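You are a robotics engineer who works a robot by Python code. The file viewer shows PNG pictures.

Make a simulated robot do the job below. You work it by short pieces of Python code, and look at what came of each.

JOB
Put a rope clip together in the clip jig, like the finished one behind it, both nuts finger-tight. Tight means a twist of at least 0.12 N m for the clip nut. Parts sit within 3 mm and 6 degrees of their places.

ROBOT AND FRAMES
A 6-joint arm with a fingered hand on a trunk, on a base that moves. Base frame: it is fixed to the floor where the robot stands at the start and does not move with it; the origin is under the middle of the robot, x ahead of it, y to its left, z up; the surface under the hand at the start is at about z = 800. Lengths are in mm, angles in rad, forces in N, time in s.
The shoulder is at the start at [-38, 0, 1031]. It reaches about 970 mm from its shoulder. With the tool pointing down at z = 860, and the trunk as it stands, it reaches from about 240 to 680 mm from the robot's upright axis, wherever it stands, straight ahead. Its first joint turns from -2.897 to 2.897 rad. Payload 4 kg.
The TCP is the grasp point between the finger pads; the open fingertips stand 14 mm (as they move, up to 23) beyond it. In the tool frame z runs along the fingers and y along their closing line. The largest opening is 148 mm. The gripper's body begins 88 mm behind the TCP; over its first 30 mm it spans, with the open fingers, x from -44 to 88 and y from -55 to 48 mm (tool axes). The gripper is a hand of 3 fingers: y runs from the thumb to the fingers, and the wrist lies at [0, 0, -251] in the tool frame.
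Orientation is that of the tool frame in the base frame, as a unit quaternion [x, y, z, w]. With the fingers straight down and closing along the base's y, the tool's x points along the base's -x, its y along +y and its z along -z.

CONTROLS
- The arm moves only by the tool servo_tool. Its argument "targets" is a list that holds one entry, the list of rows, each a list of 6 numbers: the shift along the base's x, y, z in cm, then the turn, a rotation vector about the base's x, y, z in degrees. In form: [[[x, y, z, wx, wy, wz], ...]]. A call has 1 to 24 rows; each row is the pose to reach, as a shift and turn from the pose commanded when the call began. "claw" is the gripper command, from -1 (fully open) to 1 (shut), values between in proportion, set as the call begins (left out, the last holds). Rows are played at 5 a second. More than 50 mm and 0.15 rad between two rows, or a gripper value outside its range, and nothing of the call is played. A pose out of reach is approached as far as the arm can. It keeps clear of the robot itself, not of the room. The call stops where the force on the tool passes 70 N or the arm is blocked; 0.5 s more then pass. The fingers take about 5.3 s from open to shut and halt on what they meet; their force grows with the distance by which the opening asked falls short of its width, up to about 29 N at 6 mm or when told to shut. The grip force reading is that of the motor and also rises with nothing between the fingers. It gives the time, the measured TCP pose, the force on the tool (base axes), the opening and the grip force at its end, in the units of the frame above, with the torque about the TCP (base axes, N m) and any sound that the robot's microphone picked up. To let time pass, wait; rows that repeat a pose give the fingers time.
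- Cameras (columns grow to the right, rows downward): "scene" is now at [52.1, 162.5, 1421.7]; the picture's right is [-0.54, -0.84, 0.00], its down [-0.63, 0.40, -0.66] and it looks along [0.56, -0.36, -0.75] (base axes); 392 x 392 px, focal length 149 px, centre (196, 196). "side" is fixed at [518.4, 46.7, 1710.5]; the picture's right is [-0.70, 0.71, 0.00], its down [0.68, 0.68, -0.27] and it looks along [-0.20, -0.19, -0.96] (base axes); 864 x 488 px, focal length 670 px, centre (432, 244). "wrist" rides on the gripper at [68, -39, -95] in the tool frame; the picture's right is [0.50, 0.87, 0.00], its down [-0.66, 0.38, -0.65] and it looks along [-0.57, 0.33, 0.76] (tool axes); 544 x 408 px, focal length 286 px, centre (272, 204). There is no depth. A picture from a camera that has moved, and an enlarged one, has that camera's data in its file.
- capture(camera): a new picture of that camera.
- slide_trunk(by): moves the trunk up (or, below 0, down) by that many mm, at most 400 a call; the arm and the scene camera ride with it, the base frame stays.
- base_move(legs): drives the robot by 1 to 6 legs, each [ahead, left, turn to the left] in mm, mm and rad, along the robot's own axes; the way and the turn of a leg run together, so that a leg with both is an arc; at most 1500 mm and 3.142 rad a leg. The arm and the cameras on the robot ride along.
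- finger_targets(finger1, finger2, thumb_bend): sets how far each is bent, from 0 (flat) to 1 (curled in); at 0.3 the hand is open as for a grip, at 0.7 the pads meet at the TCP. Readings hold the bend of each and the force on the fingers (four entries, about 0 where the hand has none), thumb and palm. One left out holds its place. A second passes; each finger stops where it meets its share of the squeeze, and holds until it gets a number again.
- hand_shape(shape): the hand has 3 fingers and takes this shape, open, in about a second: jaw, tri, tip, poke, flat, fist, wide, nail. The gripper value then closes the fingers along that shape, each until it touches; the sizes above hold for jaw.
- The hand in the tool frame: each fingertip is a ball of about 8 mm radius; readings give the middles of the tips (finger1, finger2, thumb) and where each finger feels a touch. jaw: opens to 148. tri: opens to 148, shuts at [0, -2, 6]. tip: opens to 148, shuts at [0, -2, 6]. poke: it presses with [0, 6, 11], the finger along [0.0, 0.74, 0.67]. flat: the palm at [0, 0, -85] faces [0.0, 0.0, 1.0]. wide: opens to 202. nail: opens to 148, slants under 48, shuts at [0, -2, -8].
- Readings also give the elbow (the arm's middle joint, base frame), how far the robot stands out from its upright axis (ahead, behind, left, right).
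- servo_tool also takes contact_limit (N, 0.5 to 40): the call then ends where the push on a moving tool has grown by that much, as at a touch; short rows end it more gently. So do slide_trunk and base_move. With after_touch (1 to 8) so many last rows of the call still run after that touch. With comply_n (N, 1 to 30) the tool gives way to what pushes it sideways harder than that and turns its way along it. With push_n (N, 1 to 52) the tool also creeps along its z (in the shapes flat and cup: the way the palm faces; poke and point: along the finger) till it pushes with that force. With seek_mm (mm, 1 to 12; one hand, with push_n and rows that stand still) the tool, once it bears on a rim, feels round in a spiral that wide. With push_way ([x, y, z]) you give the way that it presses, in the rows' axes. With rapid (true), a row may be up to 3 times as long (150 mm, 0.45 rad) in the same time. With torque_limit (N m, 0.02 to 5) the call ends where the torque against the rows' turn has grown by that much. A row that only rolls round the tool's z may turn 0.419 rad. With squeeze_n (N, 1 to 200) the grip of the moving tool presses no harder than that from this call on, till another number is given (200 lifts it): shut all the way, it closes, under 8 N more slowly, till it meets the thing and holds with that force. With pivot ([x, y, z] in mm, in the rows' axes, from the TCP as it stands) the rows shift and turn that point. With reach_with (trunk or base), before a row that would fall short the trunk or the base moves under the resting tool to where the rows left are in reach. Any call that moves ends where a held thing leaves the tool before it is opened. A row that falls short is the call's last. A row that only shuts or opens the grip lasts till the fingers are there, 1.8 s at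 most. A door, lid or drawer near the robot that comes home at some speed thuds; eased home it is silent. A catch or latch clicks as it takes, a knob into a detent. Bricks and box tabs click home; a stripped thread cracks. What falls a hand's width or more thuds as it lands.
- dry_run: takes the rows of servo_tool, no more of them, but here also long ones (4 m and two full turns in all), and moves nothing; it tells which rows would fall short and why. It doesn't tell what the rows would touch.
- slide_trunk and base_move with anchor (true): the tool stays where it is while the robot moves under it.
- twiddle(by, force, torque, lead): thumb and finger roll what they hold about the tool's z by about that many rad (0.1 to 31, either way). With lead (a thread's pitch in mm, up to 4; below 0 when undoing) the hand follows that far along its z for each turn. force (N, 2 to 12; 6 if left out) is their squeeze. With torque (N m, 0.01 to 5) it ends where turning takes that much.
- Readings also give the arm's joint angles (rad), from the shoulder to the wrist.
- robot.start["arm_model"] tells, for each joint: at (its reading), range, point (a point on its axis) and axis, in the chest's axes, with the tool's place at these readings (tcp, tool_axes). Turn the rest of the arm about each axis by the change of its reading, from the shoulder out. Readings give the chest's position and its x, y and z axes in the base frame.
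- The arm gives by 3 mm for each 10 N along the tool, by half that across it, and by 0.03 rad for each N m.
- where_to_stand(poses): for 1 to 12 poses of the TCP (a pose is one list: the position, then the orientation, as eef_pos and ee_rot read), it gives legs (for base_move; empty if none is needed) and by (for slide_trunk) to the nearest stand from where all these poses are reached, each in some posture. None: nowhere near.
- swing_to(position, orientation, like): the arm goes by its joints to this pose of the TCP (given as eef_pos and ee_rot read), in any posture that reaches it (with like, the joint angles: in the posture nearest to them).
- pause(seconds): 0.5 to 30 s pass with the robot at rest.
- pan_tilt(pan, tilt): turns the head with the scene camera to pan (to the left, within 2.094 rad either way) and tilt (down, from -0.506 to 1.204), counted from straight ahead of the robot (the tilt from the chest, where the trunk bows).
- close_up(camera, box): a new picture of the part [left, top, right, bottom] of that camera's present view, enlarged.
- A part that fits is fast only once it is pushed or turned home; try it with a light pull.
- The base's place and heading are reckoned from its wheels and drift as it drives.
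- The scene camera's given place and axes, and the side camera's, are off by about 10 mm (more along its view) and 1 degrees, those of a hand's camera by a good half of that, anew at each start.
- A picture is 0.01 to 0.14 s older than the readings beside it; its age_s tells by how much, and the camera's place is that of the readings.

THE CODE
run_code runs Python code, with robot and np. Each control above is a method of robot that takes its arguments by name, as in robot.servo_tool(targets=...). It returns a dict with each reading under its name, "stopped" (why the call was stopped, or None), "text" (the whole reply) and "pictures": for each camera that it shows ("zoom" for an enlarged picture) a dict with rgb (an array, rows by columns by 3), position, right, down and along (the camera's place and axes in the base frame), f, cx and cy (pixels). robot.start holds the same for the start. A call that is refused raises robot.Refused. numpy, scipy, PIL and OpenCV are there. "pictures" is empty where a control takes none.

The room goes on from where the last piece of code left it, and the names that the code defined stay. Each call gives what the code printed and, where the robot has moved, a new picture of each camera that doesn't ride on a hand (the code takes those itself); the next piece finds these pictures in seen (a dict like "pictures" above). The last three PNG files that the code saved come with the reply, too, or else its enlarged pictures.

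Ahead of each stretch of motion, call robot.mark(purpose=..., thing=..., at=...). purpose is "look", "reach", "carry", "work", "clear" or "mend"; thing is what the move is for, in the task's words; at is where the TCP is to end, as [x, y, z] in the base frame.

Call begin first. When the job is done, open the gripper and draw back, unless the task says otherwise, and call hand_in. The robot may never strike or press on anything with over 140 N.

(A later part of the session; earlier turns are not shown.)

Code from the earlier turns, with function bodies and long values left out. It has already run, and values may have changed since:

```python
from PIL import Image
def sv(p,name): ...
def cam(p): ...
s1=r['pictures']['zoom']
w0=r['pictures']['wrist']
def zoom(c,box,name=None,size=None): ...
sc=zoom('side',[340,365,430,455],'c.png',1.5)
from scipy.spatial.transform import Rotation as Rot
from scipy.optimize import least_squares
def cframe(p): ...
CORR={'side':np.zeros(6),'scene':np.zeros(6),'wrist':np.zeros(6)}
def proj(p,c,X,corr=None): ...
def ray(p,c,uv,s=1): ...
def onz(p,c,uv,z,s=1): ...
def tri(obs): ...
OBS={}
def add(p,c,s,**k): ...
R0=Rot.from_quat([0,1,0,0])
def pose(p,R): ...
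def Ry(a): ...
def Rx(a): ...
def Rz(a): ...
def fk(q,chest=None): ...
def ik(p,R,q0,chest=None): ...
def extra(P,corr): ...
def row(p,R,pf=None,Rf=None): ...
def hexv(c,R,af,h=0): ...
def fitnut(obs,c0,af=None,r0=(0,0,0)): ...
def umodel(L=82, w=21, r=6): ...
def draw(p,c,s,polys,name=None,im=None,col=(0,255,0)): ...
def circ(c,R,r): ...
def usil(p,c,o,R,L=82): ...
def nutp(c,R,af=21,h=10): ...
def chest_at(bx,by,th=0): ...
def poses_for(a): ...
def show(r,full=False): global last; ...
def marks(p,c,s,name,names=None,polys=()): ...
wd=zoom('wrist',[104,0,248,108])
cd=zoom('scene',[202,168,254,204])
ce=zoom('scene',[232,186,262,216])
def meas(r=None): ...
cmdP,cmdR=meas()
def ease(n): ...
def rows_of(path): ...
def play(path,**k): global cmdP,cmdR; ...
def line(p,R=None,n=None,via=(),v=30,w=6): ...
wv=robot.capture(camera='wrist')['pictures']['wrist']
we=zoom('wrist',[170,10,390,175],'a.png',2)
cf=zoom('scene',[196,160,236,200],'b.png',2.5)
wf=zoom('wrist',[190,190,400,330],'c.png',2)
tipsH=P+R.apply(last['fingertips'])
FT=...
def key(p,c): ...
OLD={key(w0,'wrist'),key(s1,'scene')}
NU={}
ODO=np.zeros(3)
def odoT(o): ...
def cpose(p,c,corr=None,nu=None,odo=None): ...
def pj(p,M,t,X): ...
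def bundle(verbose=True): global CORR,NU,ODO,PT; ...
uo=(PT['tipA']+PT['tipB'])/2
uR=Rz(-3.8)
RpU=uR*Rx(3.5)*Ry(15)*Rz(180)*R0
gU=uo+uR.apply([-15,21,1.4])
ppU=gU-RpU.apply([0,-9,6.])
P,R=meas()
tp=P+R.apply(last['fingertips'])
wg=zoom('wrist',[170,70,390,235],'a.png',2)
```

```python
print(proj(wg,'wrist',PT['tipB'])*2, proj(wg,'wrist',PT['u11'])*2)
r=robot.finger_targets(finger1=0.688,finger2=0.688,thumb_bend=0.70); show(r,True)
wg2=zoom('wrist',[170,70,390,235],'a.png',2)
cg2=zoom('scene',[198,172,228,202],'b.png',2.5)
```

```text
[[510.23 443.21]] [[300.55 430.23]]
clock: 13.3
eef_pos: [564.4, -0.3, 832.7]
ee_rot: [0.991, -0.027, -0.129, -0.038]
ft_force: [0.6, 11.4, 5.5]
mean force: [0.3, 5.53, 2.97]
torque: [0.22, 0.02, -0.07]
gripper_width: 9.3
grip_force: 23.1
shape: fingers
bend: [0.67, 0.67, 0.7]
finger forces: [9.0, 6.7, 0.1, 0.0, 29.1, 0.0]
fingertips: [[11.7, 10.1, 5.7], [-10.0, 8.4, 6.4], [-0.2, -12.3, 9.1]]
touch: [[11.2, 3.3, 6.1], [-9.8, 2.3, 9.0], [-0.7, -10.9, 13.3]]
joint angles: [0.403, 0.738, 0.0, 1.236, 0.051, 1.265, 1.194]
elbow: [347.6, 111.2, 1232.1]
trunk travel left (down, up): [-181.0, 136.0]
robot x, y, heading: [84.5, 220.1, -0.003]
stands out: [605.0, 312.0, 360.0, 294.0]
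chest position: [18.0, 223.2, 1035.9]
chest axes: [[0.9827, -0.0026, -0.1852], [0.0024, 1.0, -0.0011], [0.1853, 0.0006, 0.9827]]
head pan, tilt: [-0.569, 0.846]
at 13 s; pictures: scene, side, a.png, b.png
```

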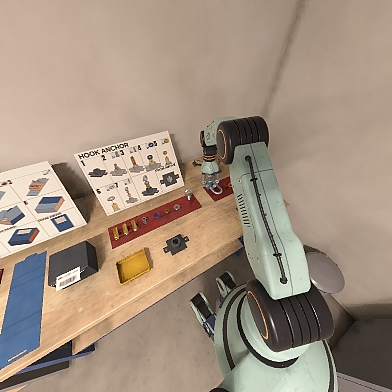

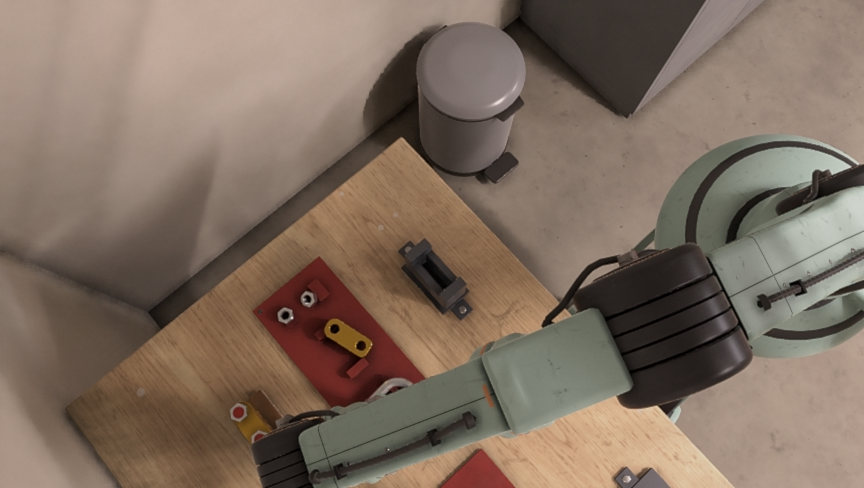

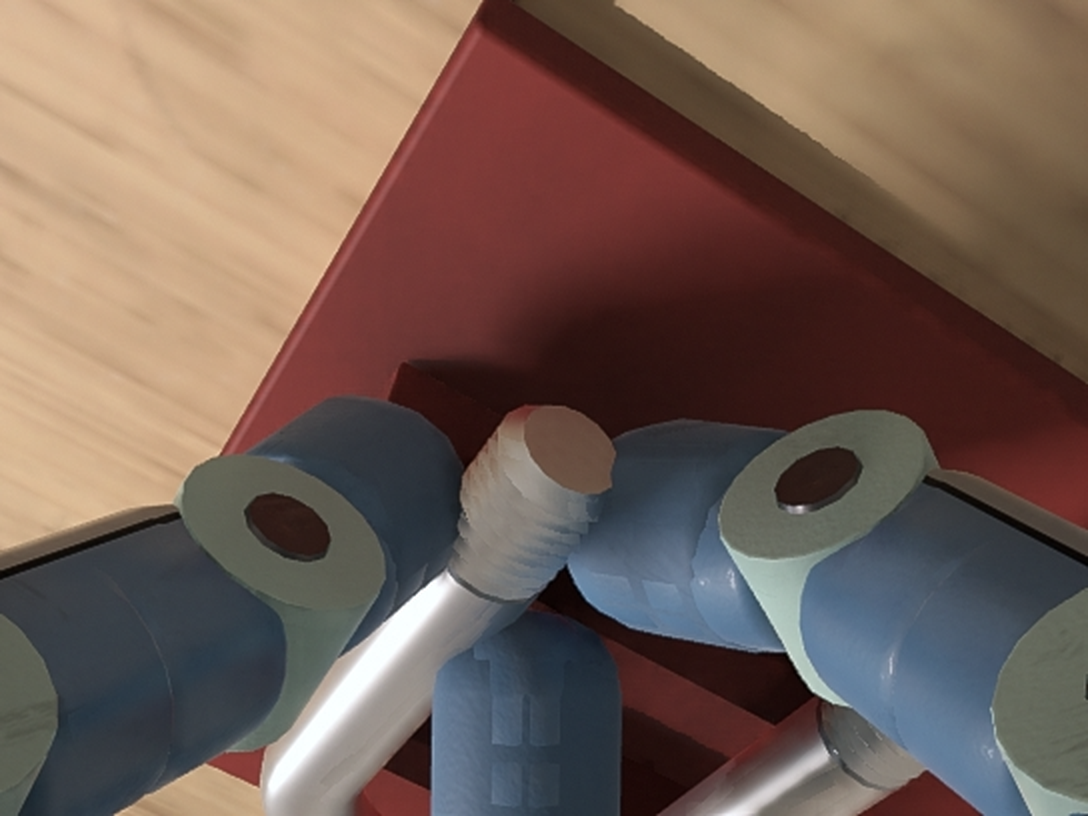

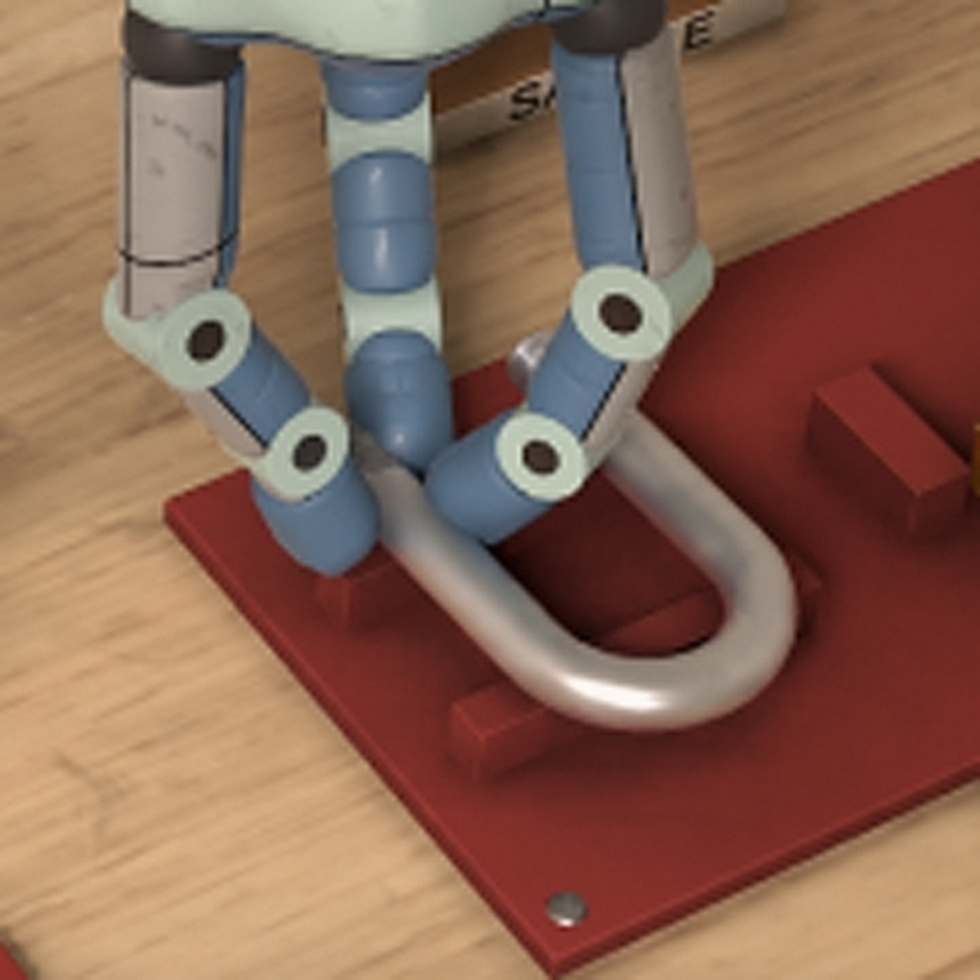

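```python
robot.mark(purpose='carry',thing='U-bolt of the rope clip',at=[365,-80,880])
r=play(line(cmdP+[0,1,30],n=6)); print(last.get('touch'))
wg3=zoom('wrist',[130,70,450,310],'a.png',2)
cg3=zoom('scene',[198,169,228,199],'b.png',2.5)
```

```text
stopped: None | clock=15.0 eef_pos=[565.6, -5.0, 861.9] ee_rot=[0.991, -0.026, -0.128, -0.033] ft_force=[-0.1, 0.3, -2.1] torque=[0.03, -0.07, 0.02] gripper_width=8.9 grip_force=18.8 bend=[0.66, 0.67, 0.69] finger forces=[10.8, 8.3, 0.0, 0.0, 18.8, 0.0] fingertips=[[11.2, 8.9, 7.0], [-10.9, 8.3, 5.9], [0.2, -12.1, 6.6]] joint angles=[0.408, 0.702, 0.0, 1.218, 0.04, 1.314, 1.194]
    {'touch': [[10.6, 4.2, 5.7], [-11.3, 4.1, 14.7], [0.5, -7.2, 8.0]], "joints allow a turn about the tool's z of": [1.745, -4.189]}
[[10.6, 4.2, 5.7], [-11.3, 4.1, 14.7], [0.5, -7.2, 8.0]]
at 15 s; pictures: scene, side, a.png, b.png
```

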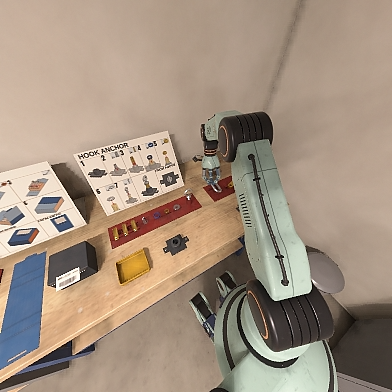

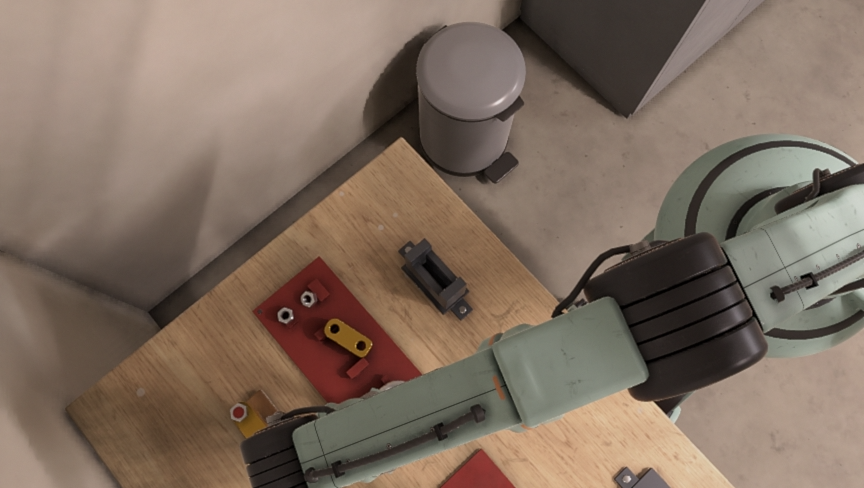

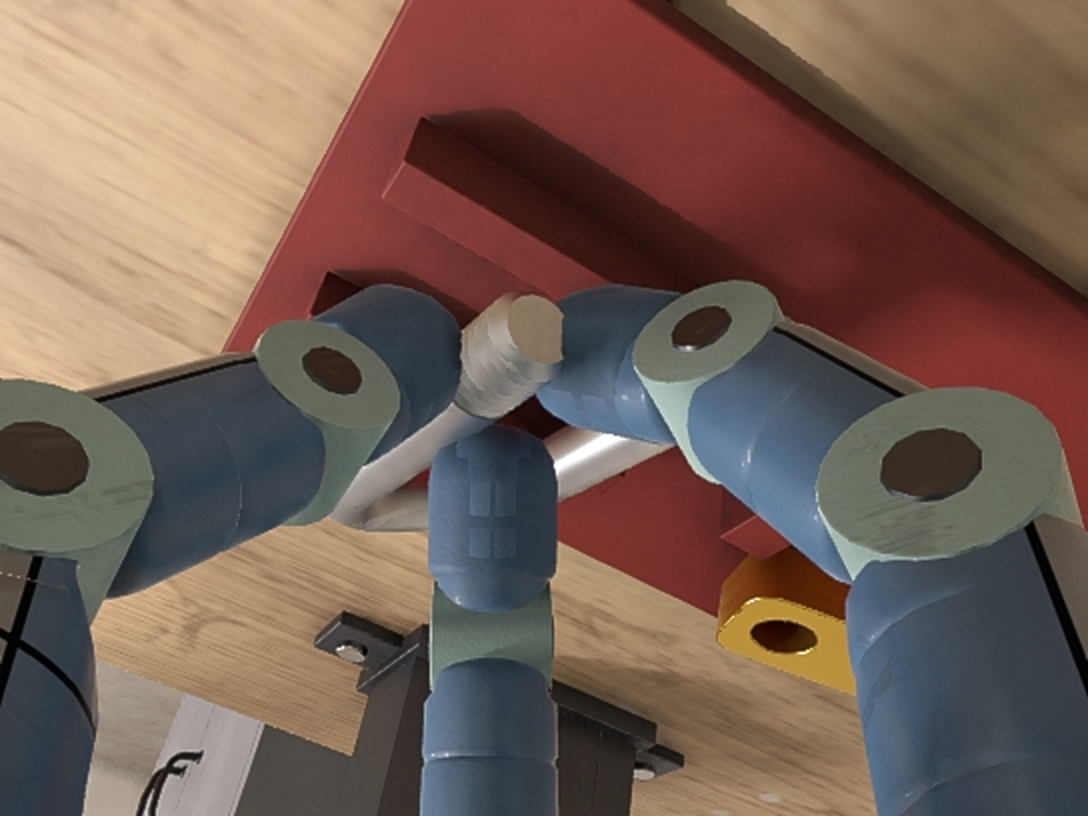

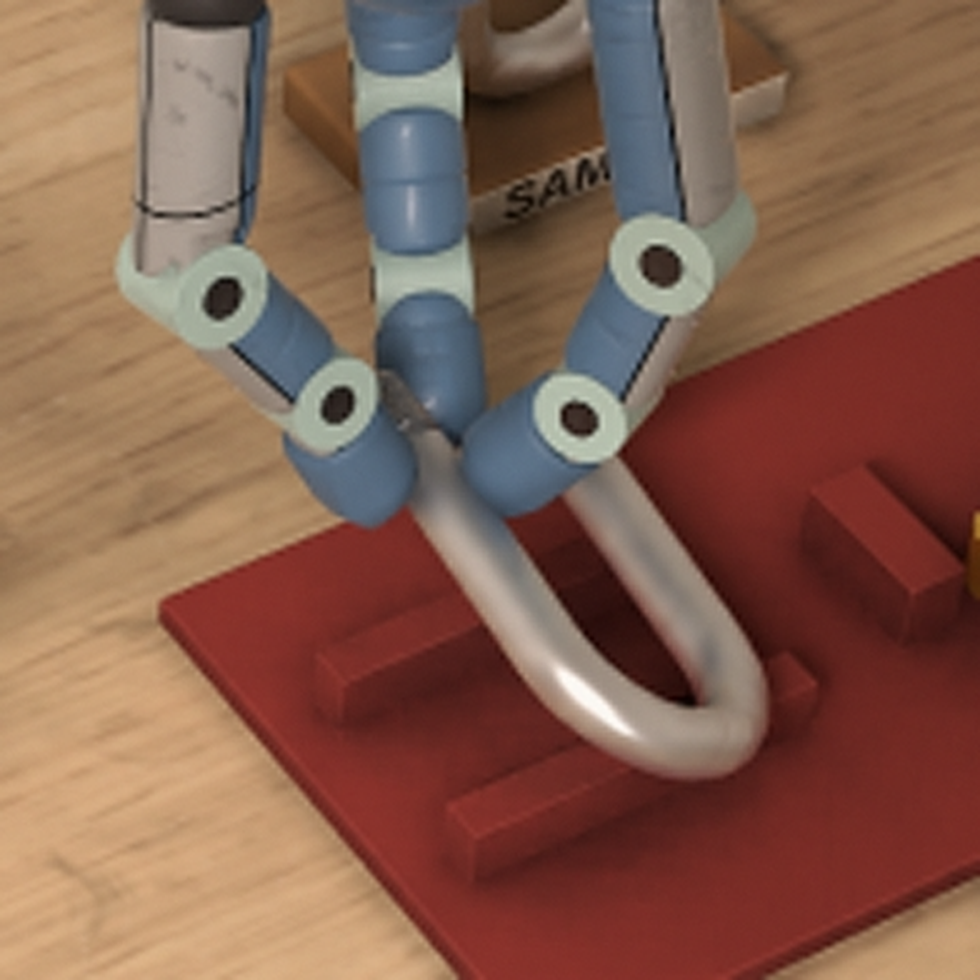

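```python
UL=84.5
def udense():
    C=umodel(UL); keep=np.r_[True,np.linalg.norm(np.diff(C,axis=0),axis=1)>1e-6]; return C[keep]
UC=udense()
def segd(P,u):
    A=P[:-1];B=P[1:];t=np.clip(((u-A)*(B-A)).sum(1)/((B-A)**2).sum(1),0,1); D=u-(A+t[:,None]*(B-A)); i=np.argmin((D**2).sum(1))
    e=(B-A)[i]; return (e[0]*D[i,1]-e[1]*D[i,0])/np.linalg.norm(e),i
def fitU(obs,o,R,pts=()):
    # obs: (p,c,s,centre-line points,edge points); pts: (p,c,s,uv,model point)
    def res(x):
        Rr=Rot.from_rotvec(x[3:])*R; C=o+x[:3]+Rr.apply(UC); out=list(x[:3]*0.01)+list(x[3:]*0.1)
        for p,c,s,cl,ed in obs:
            P=proj(p,c,C); M,t=cpose(p,c); dep=(C-t)@M[:,2]
            for uv in cl: d,i=segd(P,np.array(uv)/s); out.append(0.6*d*dep[i]/p['f'])
            for uv in ed:
                t_,d_=ray(p,c,uv,s); Q=(C-t_)-np.outer((C-t_)@d_,d_)
                A=Q[:-1];B=Q[1:];tt=np.clip((-A*(B-A)).sum(1)/((B-A)**2).sum(1),0,1); out.append(np.linalg.norm(A+tt[:,None]*(B-A),axis=1).min()-6)
        for p,c,s,uv,m in pts:
            X=o+x[:3]+Rr.apply(m); M,t=cpose(p,c); out+=list((proj(p,c,X)[0]-np.array(uv)/s)*((X-t)@M[:,2])/p['f']*2)
        return out
    S=least_squares(res,np.zeros(6),loss='soft_l1',f_scale=0.5); x=S.x
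    o2,R2=o+x[:3],Rot.from_rotvec(x[3:])*R
    print('U at',o2,'l',R2.apply([1,0,0]).round(3).tolist(),'w',R2.apply([0,1,0]).round(3).tolist(),'rms',np.sqrt(np.mean(S.fun[6:]**2)).round(2)); return o2,R2
o3,R3=fitU([(cg3,'scene',2.5,[(437,490),(490,575),(545,660),(580,700),(630,730),(690,743),(735,715),(728,670),(690,615),(640,545),(600,488)],[]),(wg3,'wrist',2,[(450,420),(400,458),(360,492),(570,458),(600,445)],[])],uo+[0,0,22],uR*Ry(-15)*Rx(20),[(wg3,'wrist',2,(537,329),[0,21,0])])
print(R3.as_euler('ZYX',degrees=True)); C=o3+R3.apply(UC); print(C[np.argmin(C[:,2])])
P,R=meas(); print('tips in U',R3.inv().apply(P+R.apply(last['fingertips'])-o3)-[0,21,0])
draw(cg3,'scene',2.5,usil(cg3,'scene',o3,R3,UL),'a.png'); _=draw(wg3,'wrist',2,usil(wg3,'wrist',o3,R3,UL),'b.png')
```

```text
U at [580.12 -21.56 845.74] l [0.978, -0.084, 0.19] w [-0.014, 0.885, 0.466] rms 0.55
[ -4.93 -10.96  28.34]
[517.13 -33.56 824.25]
tips in U [[ -5.37 -11.28   2.91]
 [-24.79  -6.54  12.42]
 [-15.4    9.82  -1.14]]
at 15 s; pictures: a.png, b.png
```

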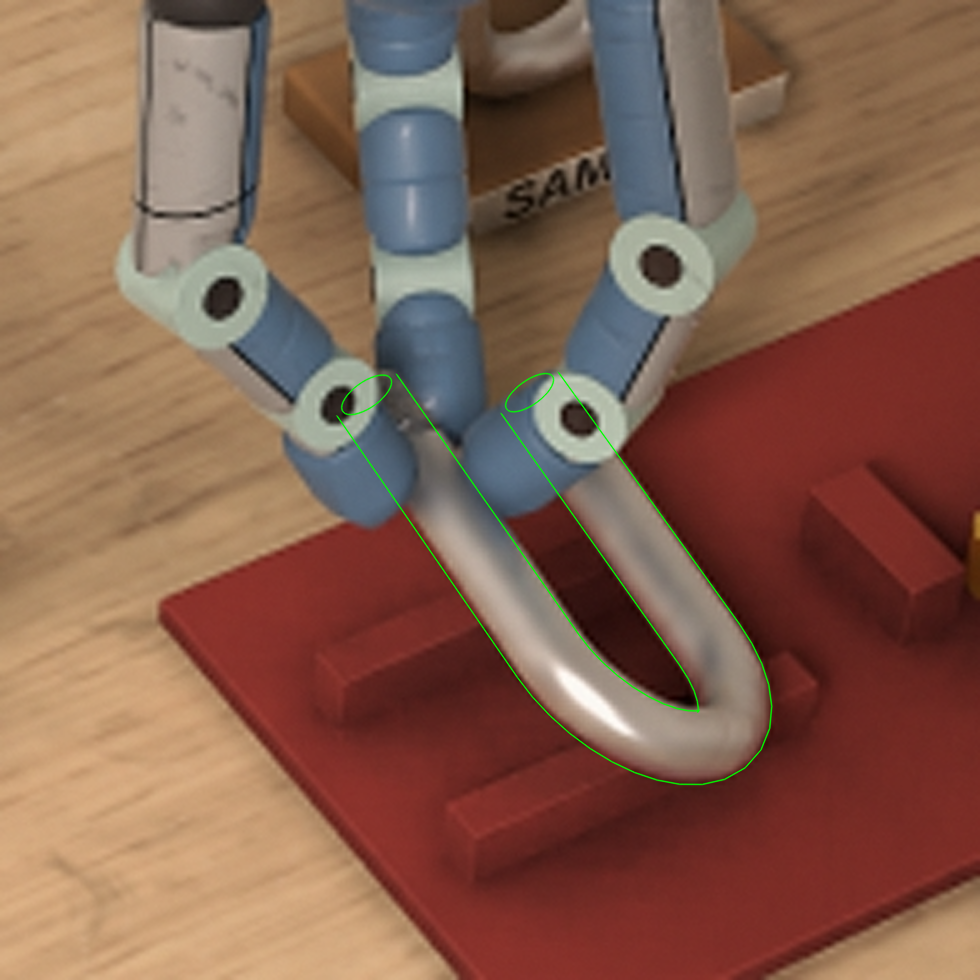

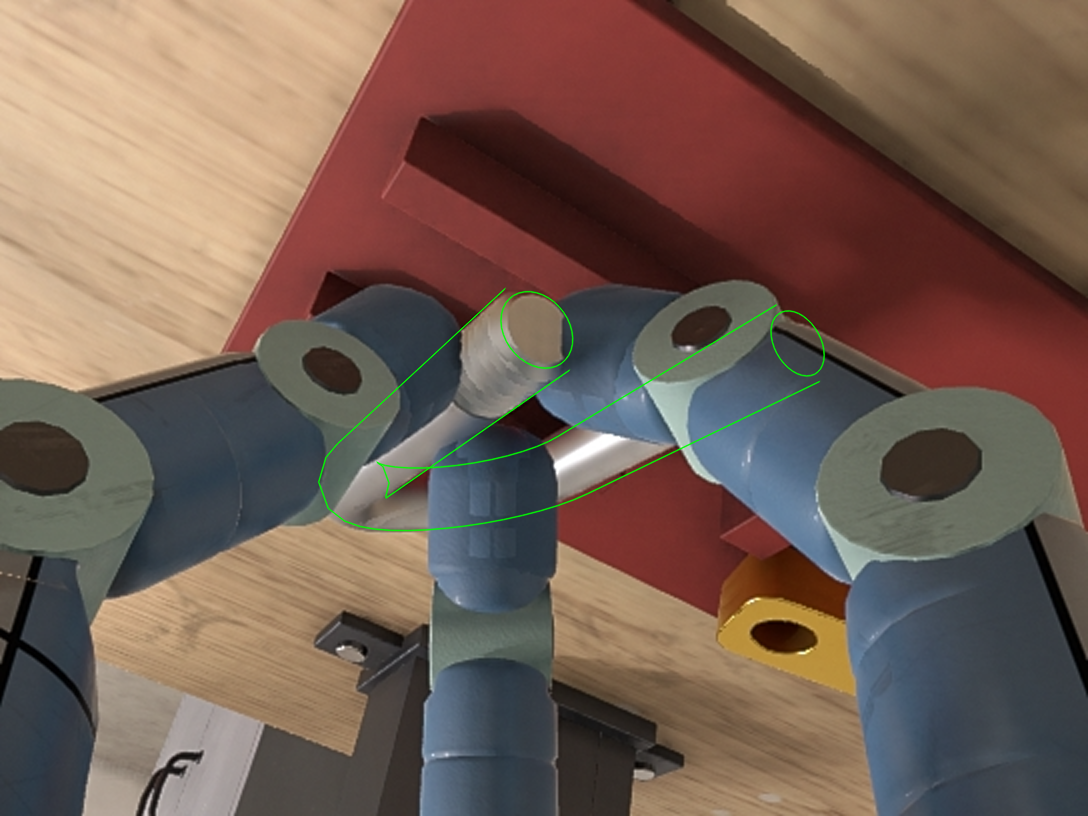

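```python
r=robot.pause(seconds=1.0); show(r); print(r['text'][:400])
wg4=zoom('wrist',[130,70,450,310]); cg4=zoom('scene',[198,169,228,199])
Image.fromarray(np.hstack([np.clip(np.abs(wg4['rgb'].astype(int)-wg3['rgb'])*4,0,255).astype(np.uint8)[:392],np.clip(np.abs(cg4['rgb'].astype(int)-cg3['rgb'])*4,0,255).astype(np.uint8)])).save('a.png')
```

```text
stopped: None | clock=16.0 eef_pos=[565.6, -4.8, 862.4] ee_rot=[0.991, -0.027, -0.129, -0.033] ft_force=[0.5, 0.9, -0.9] torque=[0.0, 0.03, -0.03] gripper_width=8.8 grip_force=19.6 bend=[0.66, 0.67, 0.7] finger forces=[11.7, 8.0, 0.0, 0.1, 20.3, 0.0] fingertips=[[11.2, 8.9, 7.0], [-11.0, 7.5, 6.7], [0.6, -12.7, 7.5]] joint angles=[0.408, 0.702, 0.0, 1.215, 0.04, 1.318, 1.196]
    {'mean force': [-0.24, 0.12, -0.25], 'touch': [[10.9, 4.4, 6.7], [-11.9, 2.6, 16.1], [0.0, -7.2, 8.2]]}
clock: 16.0
eef_pos: [565.6, -4.8, 862.4]
ee_rot: [0.991, -0.027, -0.129, -0.033]
ft_force: [0.5, 0.9, -0.9]
mean force: [-0.24, 0.12, -0.25]
torque: [0.0, 0.03, -0.03]
gripper_width: 8.8
grip_force: 19.6
shape: fingers
bend: [0.66, 0.67, 0.7]
finger forces: [11.7, 8.0, 0.0, 0.1, 20.3, 0.0]
fingertips: [[11.2, 8.9, 7.0], [-11.0, 7.5, 6.7], [0.6, -12.7, 7.5]]
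touch: [[10.9, 4.4, 6.7], [-11.9, 2.6,
at 16 s; pictures: scene, side, a.png
```

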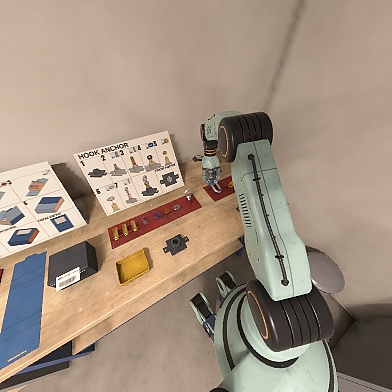

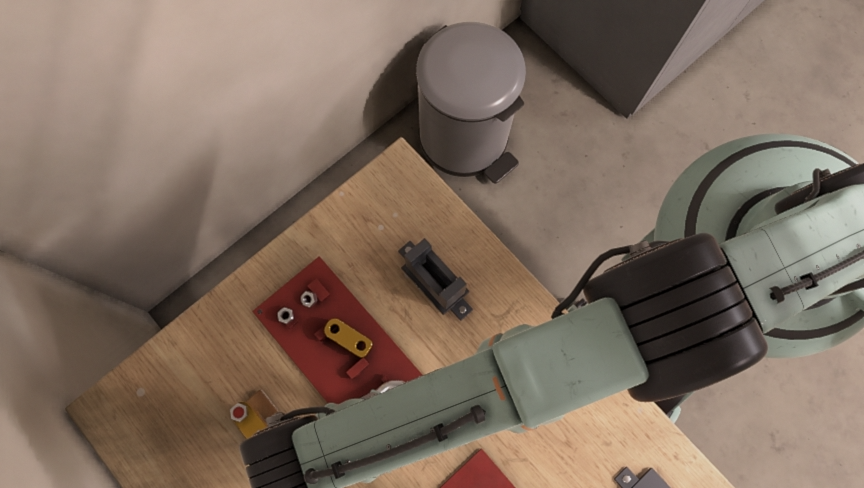

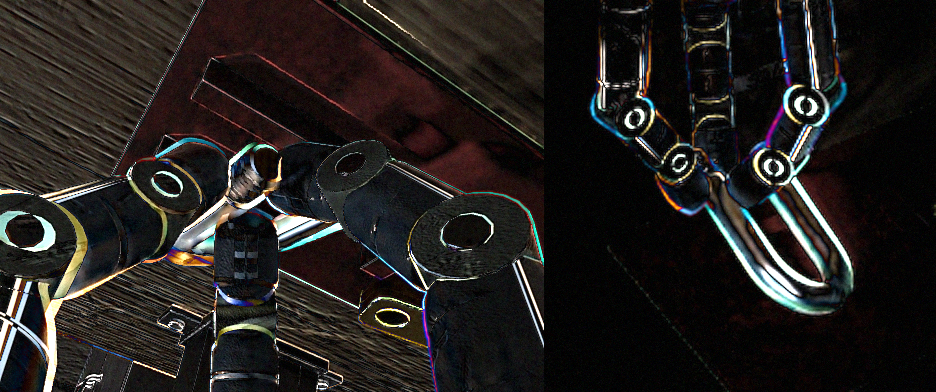

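```python
tgt=np.array([583.5,-2.0,834.5])
robot.mark(purpose='mend',thing='U-bolt of the rope clip',at=tgt.tolist())
r=play(line(tgt,n=8,via=[[567,-2,834.5]]),contact_limit=8)
wg5=zoom('wrist',[130,50,450,290],'a.png',2)
cg5=zoom('scene',[196,170,226,200],'b.png',2.5)
```

```text
stopped: stopped in row 6: the held thing left the tool; the commanded pose is now the measured one | clock=17.9 eef_pos=[574.6, -2.7, 842.7] ee_rot=[0.991, -0.026, -0.127, -0.033] ft_force=[2.1, -4.2, 8.4] torque=[0.1, 0.05, 0.01] gripper_width=4.7 grip_force=5.3 bend=[0.68, 0.68, 0.7] finger forces=[0.0, 0.0, 0.0, 0.1, 10.6, 0.0] fingertips=[[10.2, 5.9, 6.4], [-9.7, 5.5, 5.7], [0.2, -10.6, 8.1]] joint angles=[0.398, 0.75, 0.0, 1.178, 0.042, 1.306, 1.204]
    {'touch': [None, None, [-3.4, -12.5, 17.2]], "joints allow a turn about the tool's z of": [1.745, -4.189], 'stopped in row 6': 'the held thing left the tool; the commanded pose is now the measured one'}
at 19 s; pictures: scene, side, a.png, b.png
```

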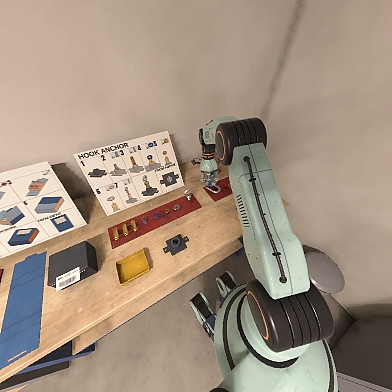

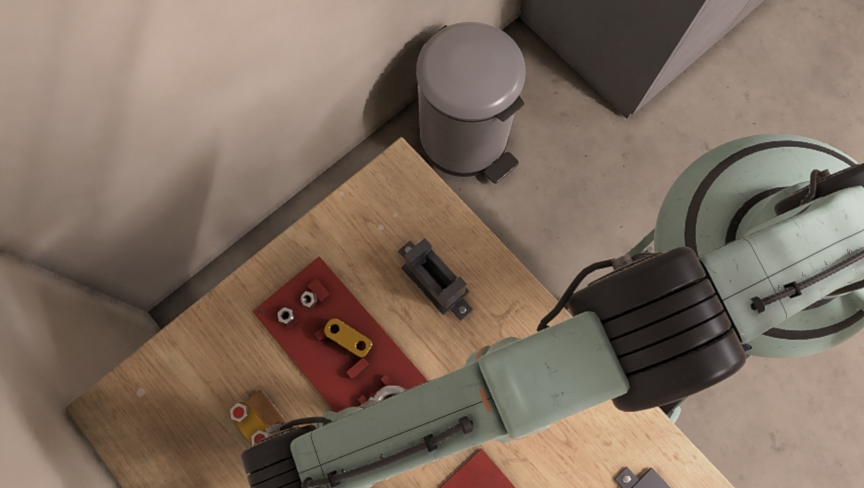

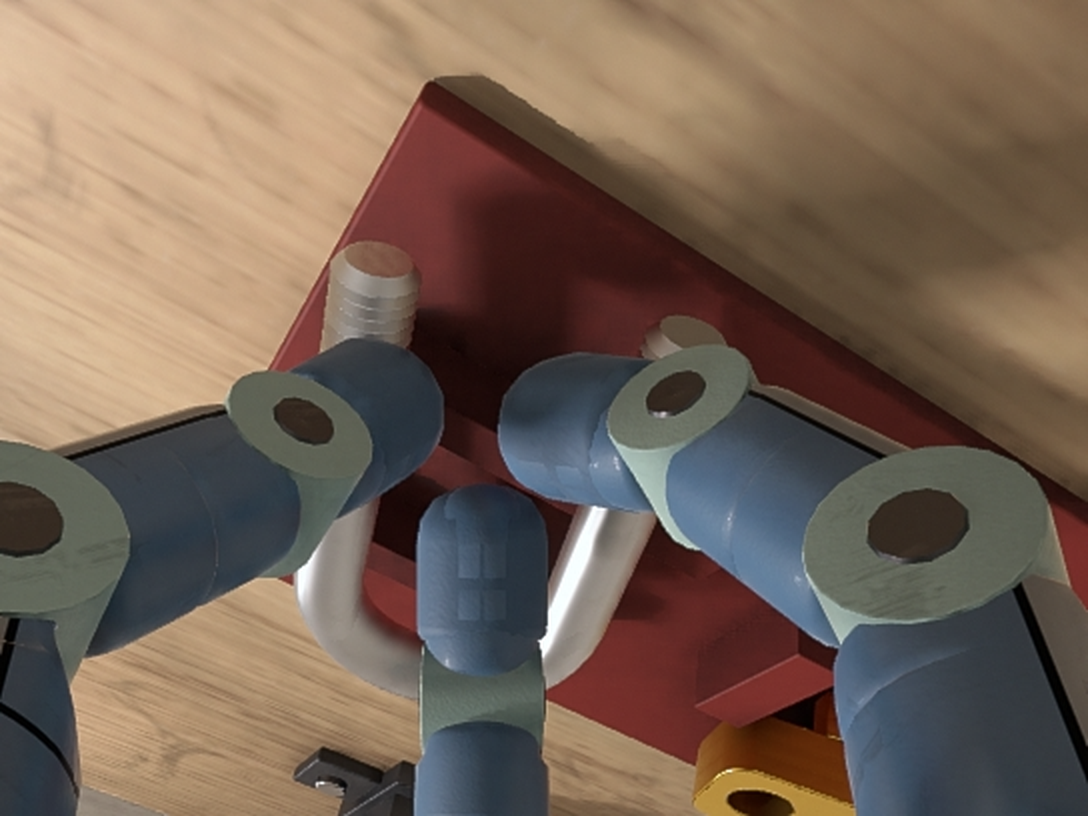

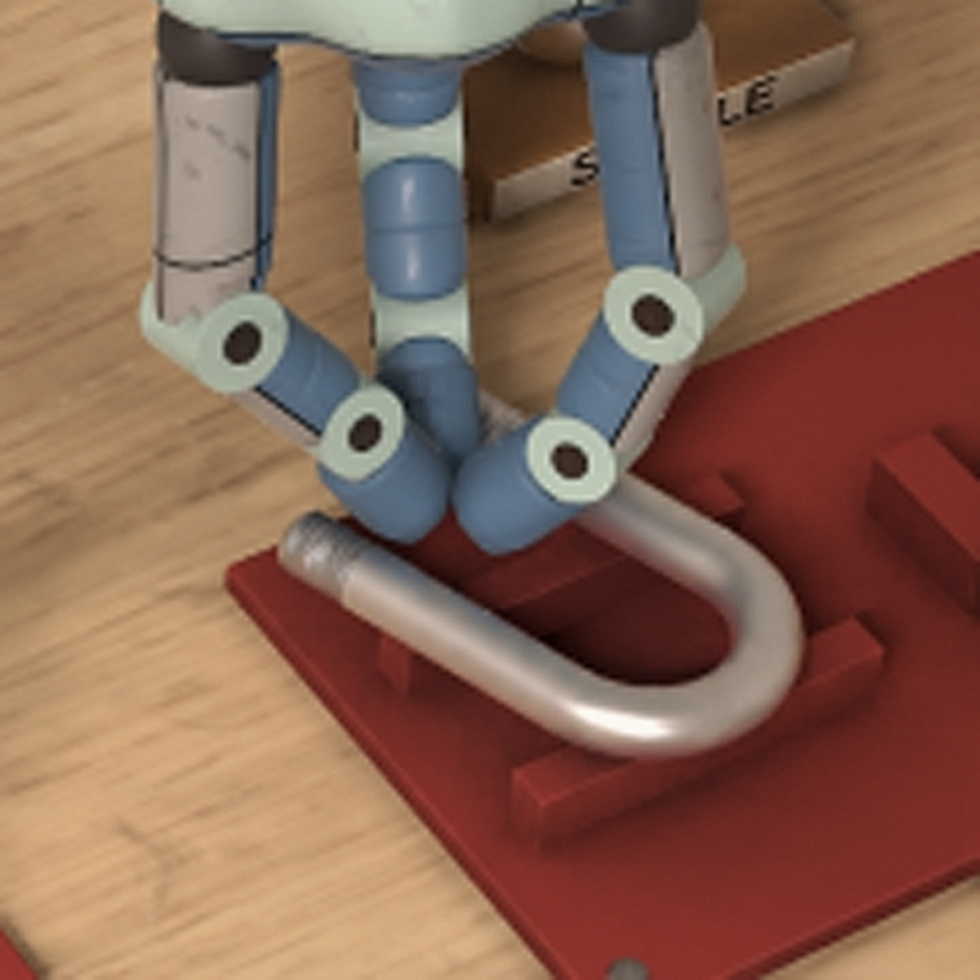

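```python
o4,R4=fitU([(cg5,'scene',2.5,[],[(345,602),(450,665),(560,730),(660,757),(760,717),(803,630),(760,552),(680,503),(500,614),(570,660),(650,686),(731,630),(690,582),(610,535)]),(wg5,'wrist',2,[],[(322,335),(416,330),(296,590),(372,560),(365,676),(565,545),(625,585),(580,665)])],uo+[8,12,0],Rz(18),[(wg5,'wrist',2,(378,259),[0,21,0]),(wg5,'wrist',2,(693,337),[0,-21,0])])
print(R4.as_euler('ZYX',degrees=True))
for n in ('u00','u10','u01','u11','v00','v10','v01','v11'): print(n,R4.inv().apply(PT[n]-o4))
draw(cg5,'scene',2.5,usil(cg5,'scene',o4,R4,UL),'a.png'); marks(wg5,'wrist',2,'b.png',polys=usil(wg5,'wrist',o4,R4,UL))
```

```text
U at [587.99   0.93 817.52] l [0.953, 0.261, -0.151] w [-0.26, 0.965, 0.028] rms 1.43
[15.32  8.67  1.64]
u00 [-49.7  -40.72  -5.04]
u10 [-42.24 -43.56  -2.14]
u01 [-27.16  24.51  -3.76]
u11 [-19.46  21.85  -2.93]
v00 [-87.08 -27.9  -10.48]
v10 [-79.14 -30.8   -9.23]
v01 [-64.55  37.26  -9.43]
v11 [-56.81  34.68  -8.49]
h2 (761, 815); js2 (328, 796); t01 (292, 785); t11 (317, 764); p11 (395, 788); mD (178, 540); sD (218, 545); mC (418, 105); q01 (695, 714); q11 (799, 666); q10 (846, 689); q00 (737, 733); u00 (700, 591); u10 (733, 579); u01 (337, 401); u11 (359, 368); v00 (570, 675); v10 (595, 660); v01 (254, 526); v11 (269, 503); thA (673, 569); thB (438, 440); tipB (487, 376); tipA (735, 513);
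at 19 s; pictures: a.png, b.png
```

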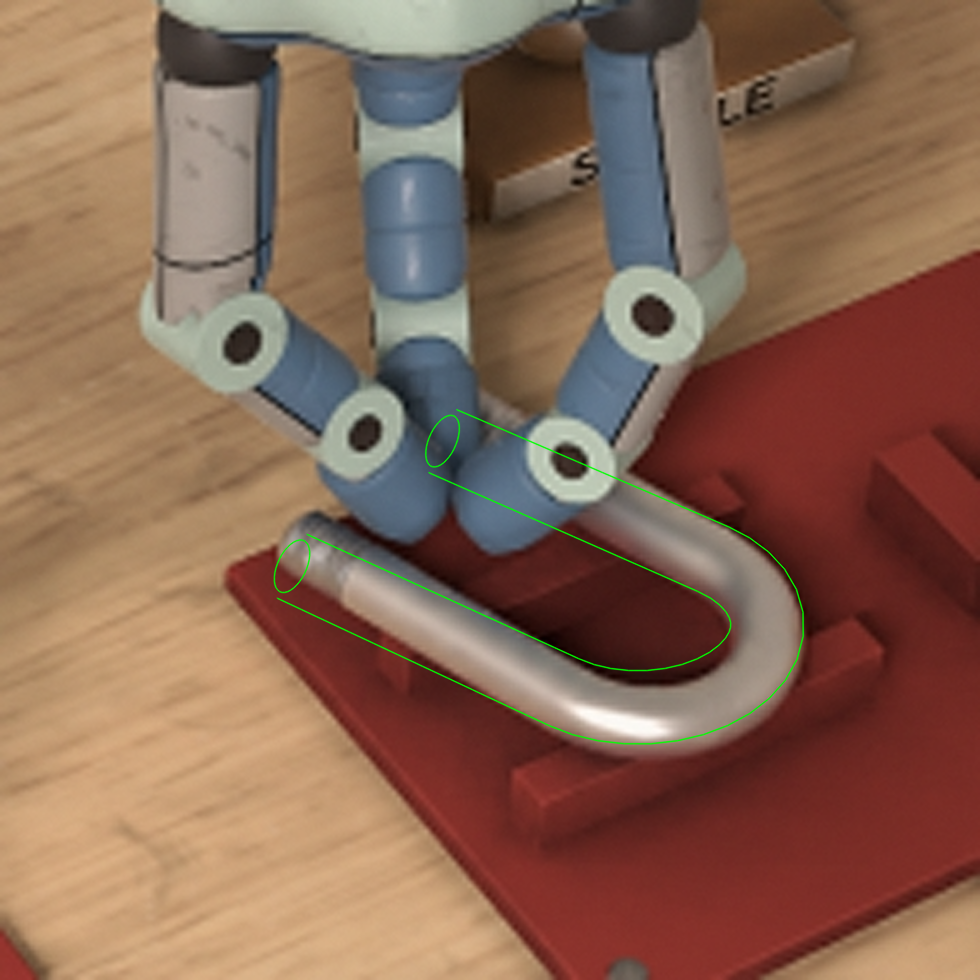

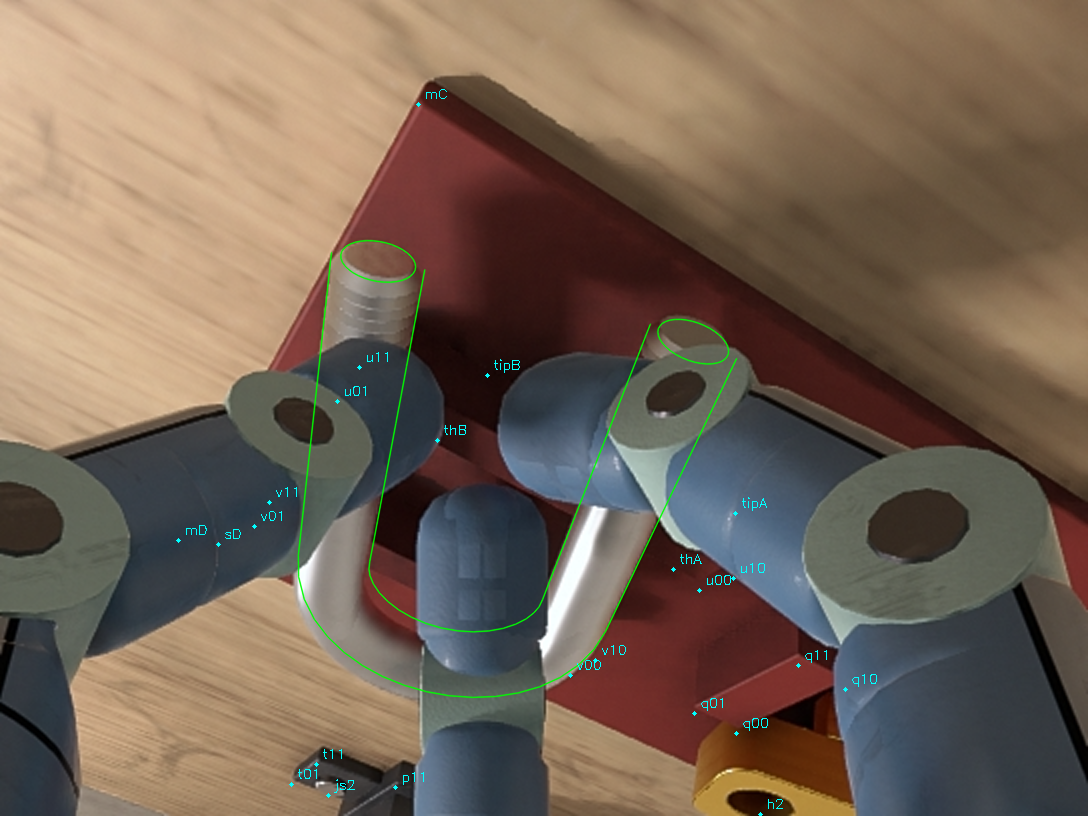

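```python
o4,R4=fitU([(cg5,'scene',2.5,[(360,575),(450,627),(560,690),(660,720),(745,690),(767,630),(725,568),(620,505)],[]),(wg5,'wrist',2,[(369,330),(335,580),(365,650),(600,560),(570,640)],[])],uo+[8,12,0],Rz(18),[(wg5,'wrist',2,(372,273),[0,21,0]),(wg5,'wrist',2,(687,351),[0,-21,0])])
yawU=R4.as_euler('ZYX',degrees=True); print(yawU)
o4f=np.r_[o4[:2],824.65]; R4f=Rz(yawU[0])
RpU=R4f*Ry(8)*Rz(180)*R0
ppU=o4f+R4f.apply([-15,-21,-0.5])-RpU.apply([0,-7,6.]); print(ppU)
robot.mark(purpose='mend',thing='U-bolt of the rope clip',at=ppU.round(1).tolist())
hov=ppU+[0,0,27]
r=play(line(hov,RpU,n=6,via=[cmdP+[0,0,15]]))
r=robot.finger_targets(finger1=0.645,finger2=0.645,thumb_bend=0.37); show(r)
hoverR2=last
wh=zoom('wrist',[130,20,450,260],'a.png',2)
ch_=zoom('scene',[192,168,226,202],'b.png',2.5)
```

```text
U at [587.03   1.06 818.93] l [0.954, 0.269, -0.135] w [-0.267, 0.963, 0.03] rms 0.84
[15.73  7.76  1.75]
[580.98 -29.73 830.09]
stopped: None | clock=20.1 eef_pos=[580.7, -29.3, 853.2] ee_rot=[0.988, 0.135, -0.069, 0.01] ft_force=[0.2, -0.4, 0.3] torque=[-0.03, -0.01, 0.0] gripper_width=1.9 grip_force=0.0 bend=[0.68, 0.68, 0.7] finger forces=[0.0, 0.0, 0.0, 0.0, 0.0, 0.0] fingertips=[[10.2, 5.9, 6.4], [-9.7, 5.5, 5.7], [0.5, -7.8, 6.4]] joint angles=[0.412, 0.663, 0.0, 1.297, -0.017, 1.119, 0.895]
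    {"joints allow a turn about the tool's z of": [2.094, -3.84]}
stopped: None | clock=21.1 eef_pos=[580.7, -29.2, 853.2] ee_rot=[0.988, 0.135, -0.069, 0.01] ft_force=[0.2, 0.1, -0.1] torque=[0.01, -0.01, -0.01] gripper_width=63.6 grip_force=0.1 bend=[0.64, 0.64, 0.42] finger forces=[0.0, 0.0, 0.0, 0.0, 0.0, 0.0] fingertips=[[16.2, 8.6, 6.3], [-15.5, 9.6, 5.5], [-0.5, -67.0, 7.2]] joint angles=[0.412, 0.661, 0.0, 1.299, -0.017, 1.119, 0.897]
    {'mean force': [0.22, 0.21, 0.08]}
at 21 s; pictures: scene, side, a.png, b.png
```

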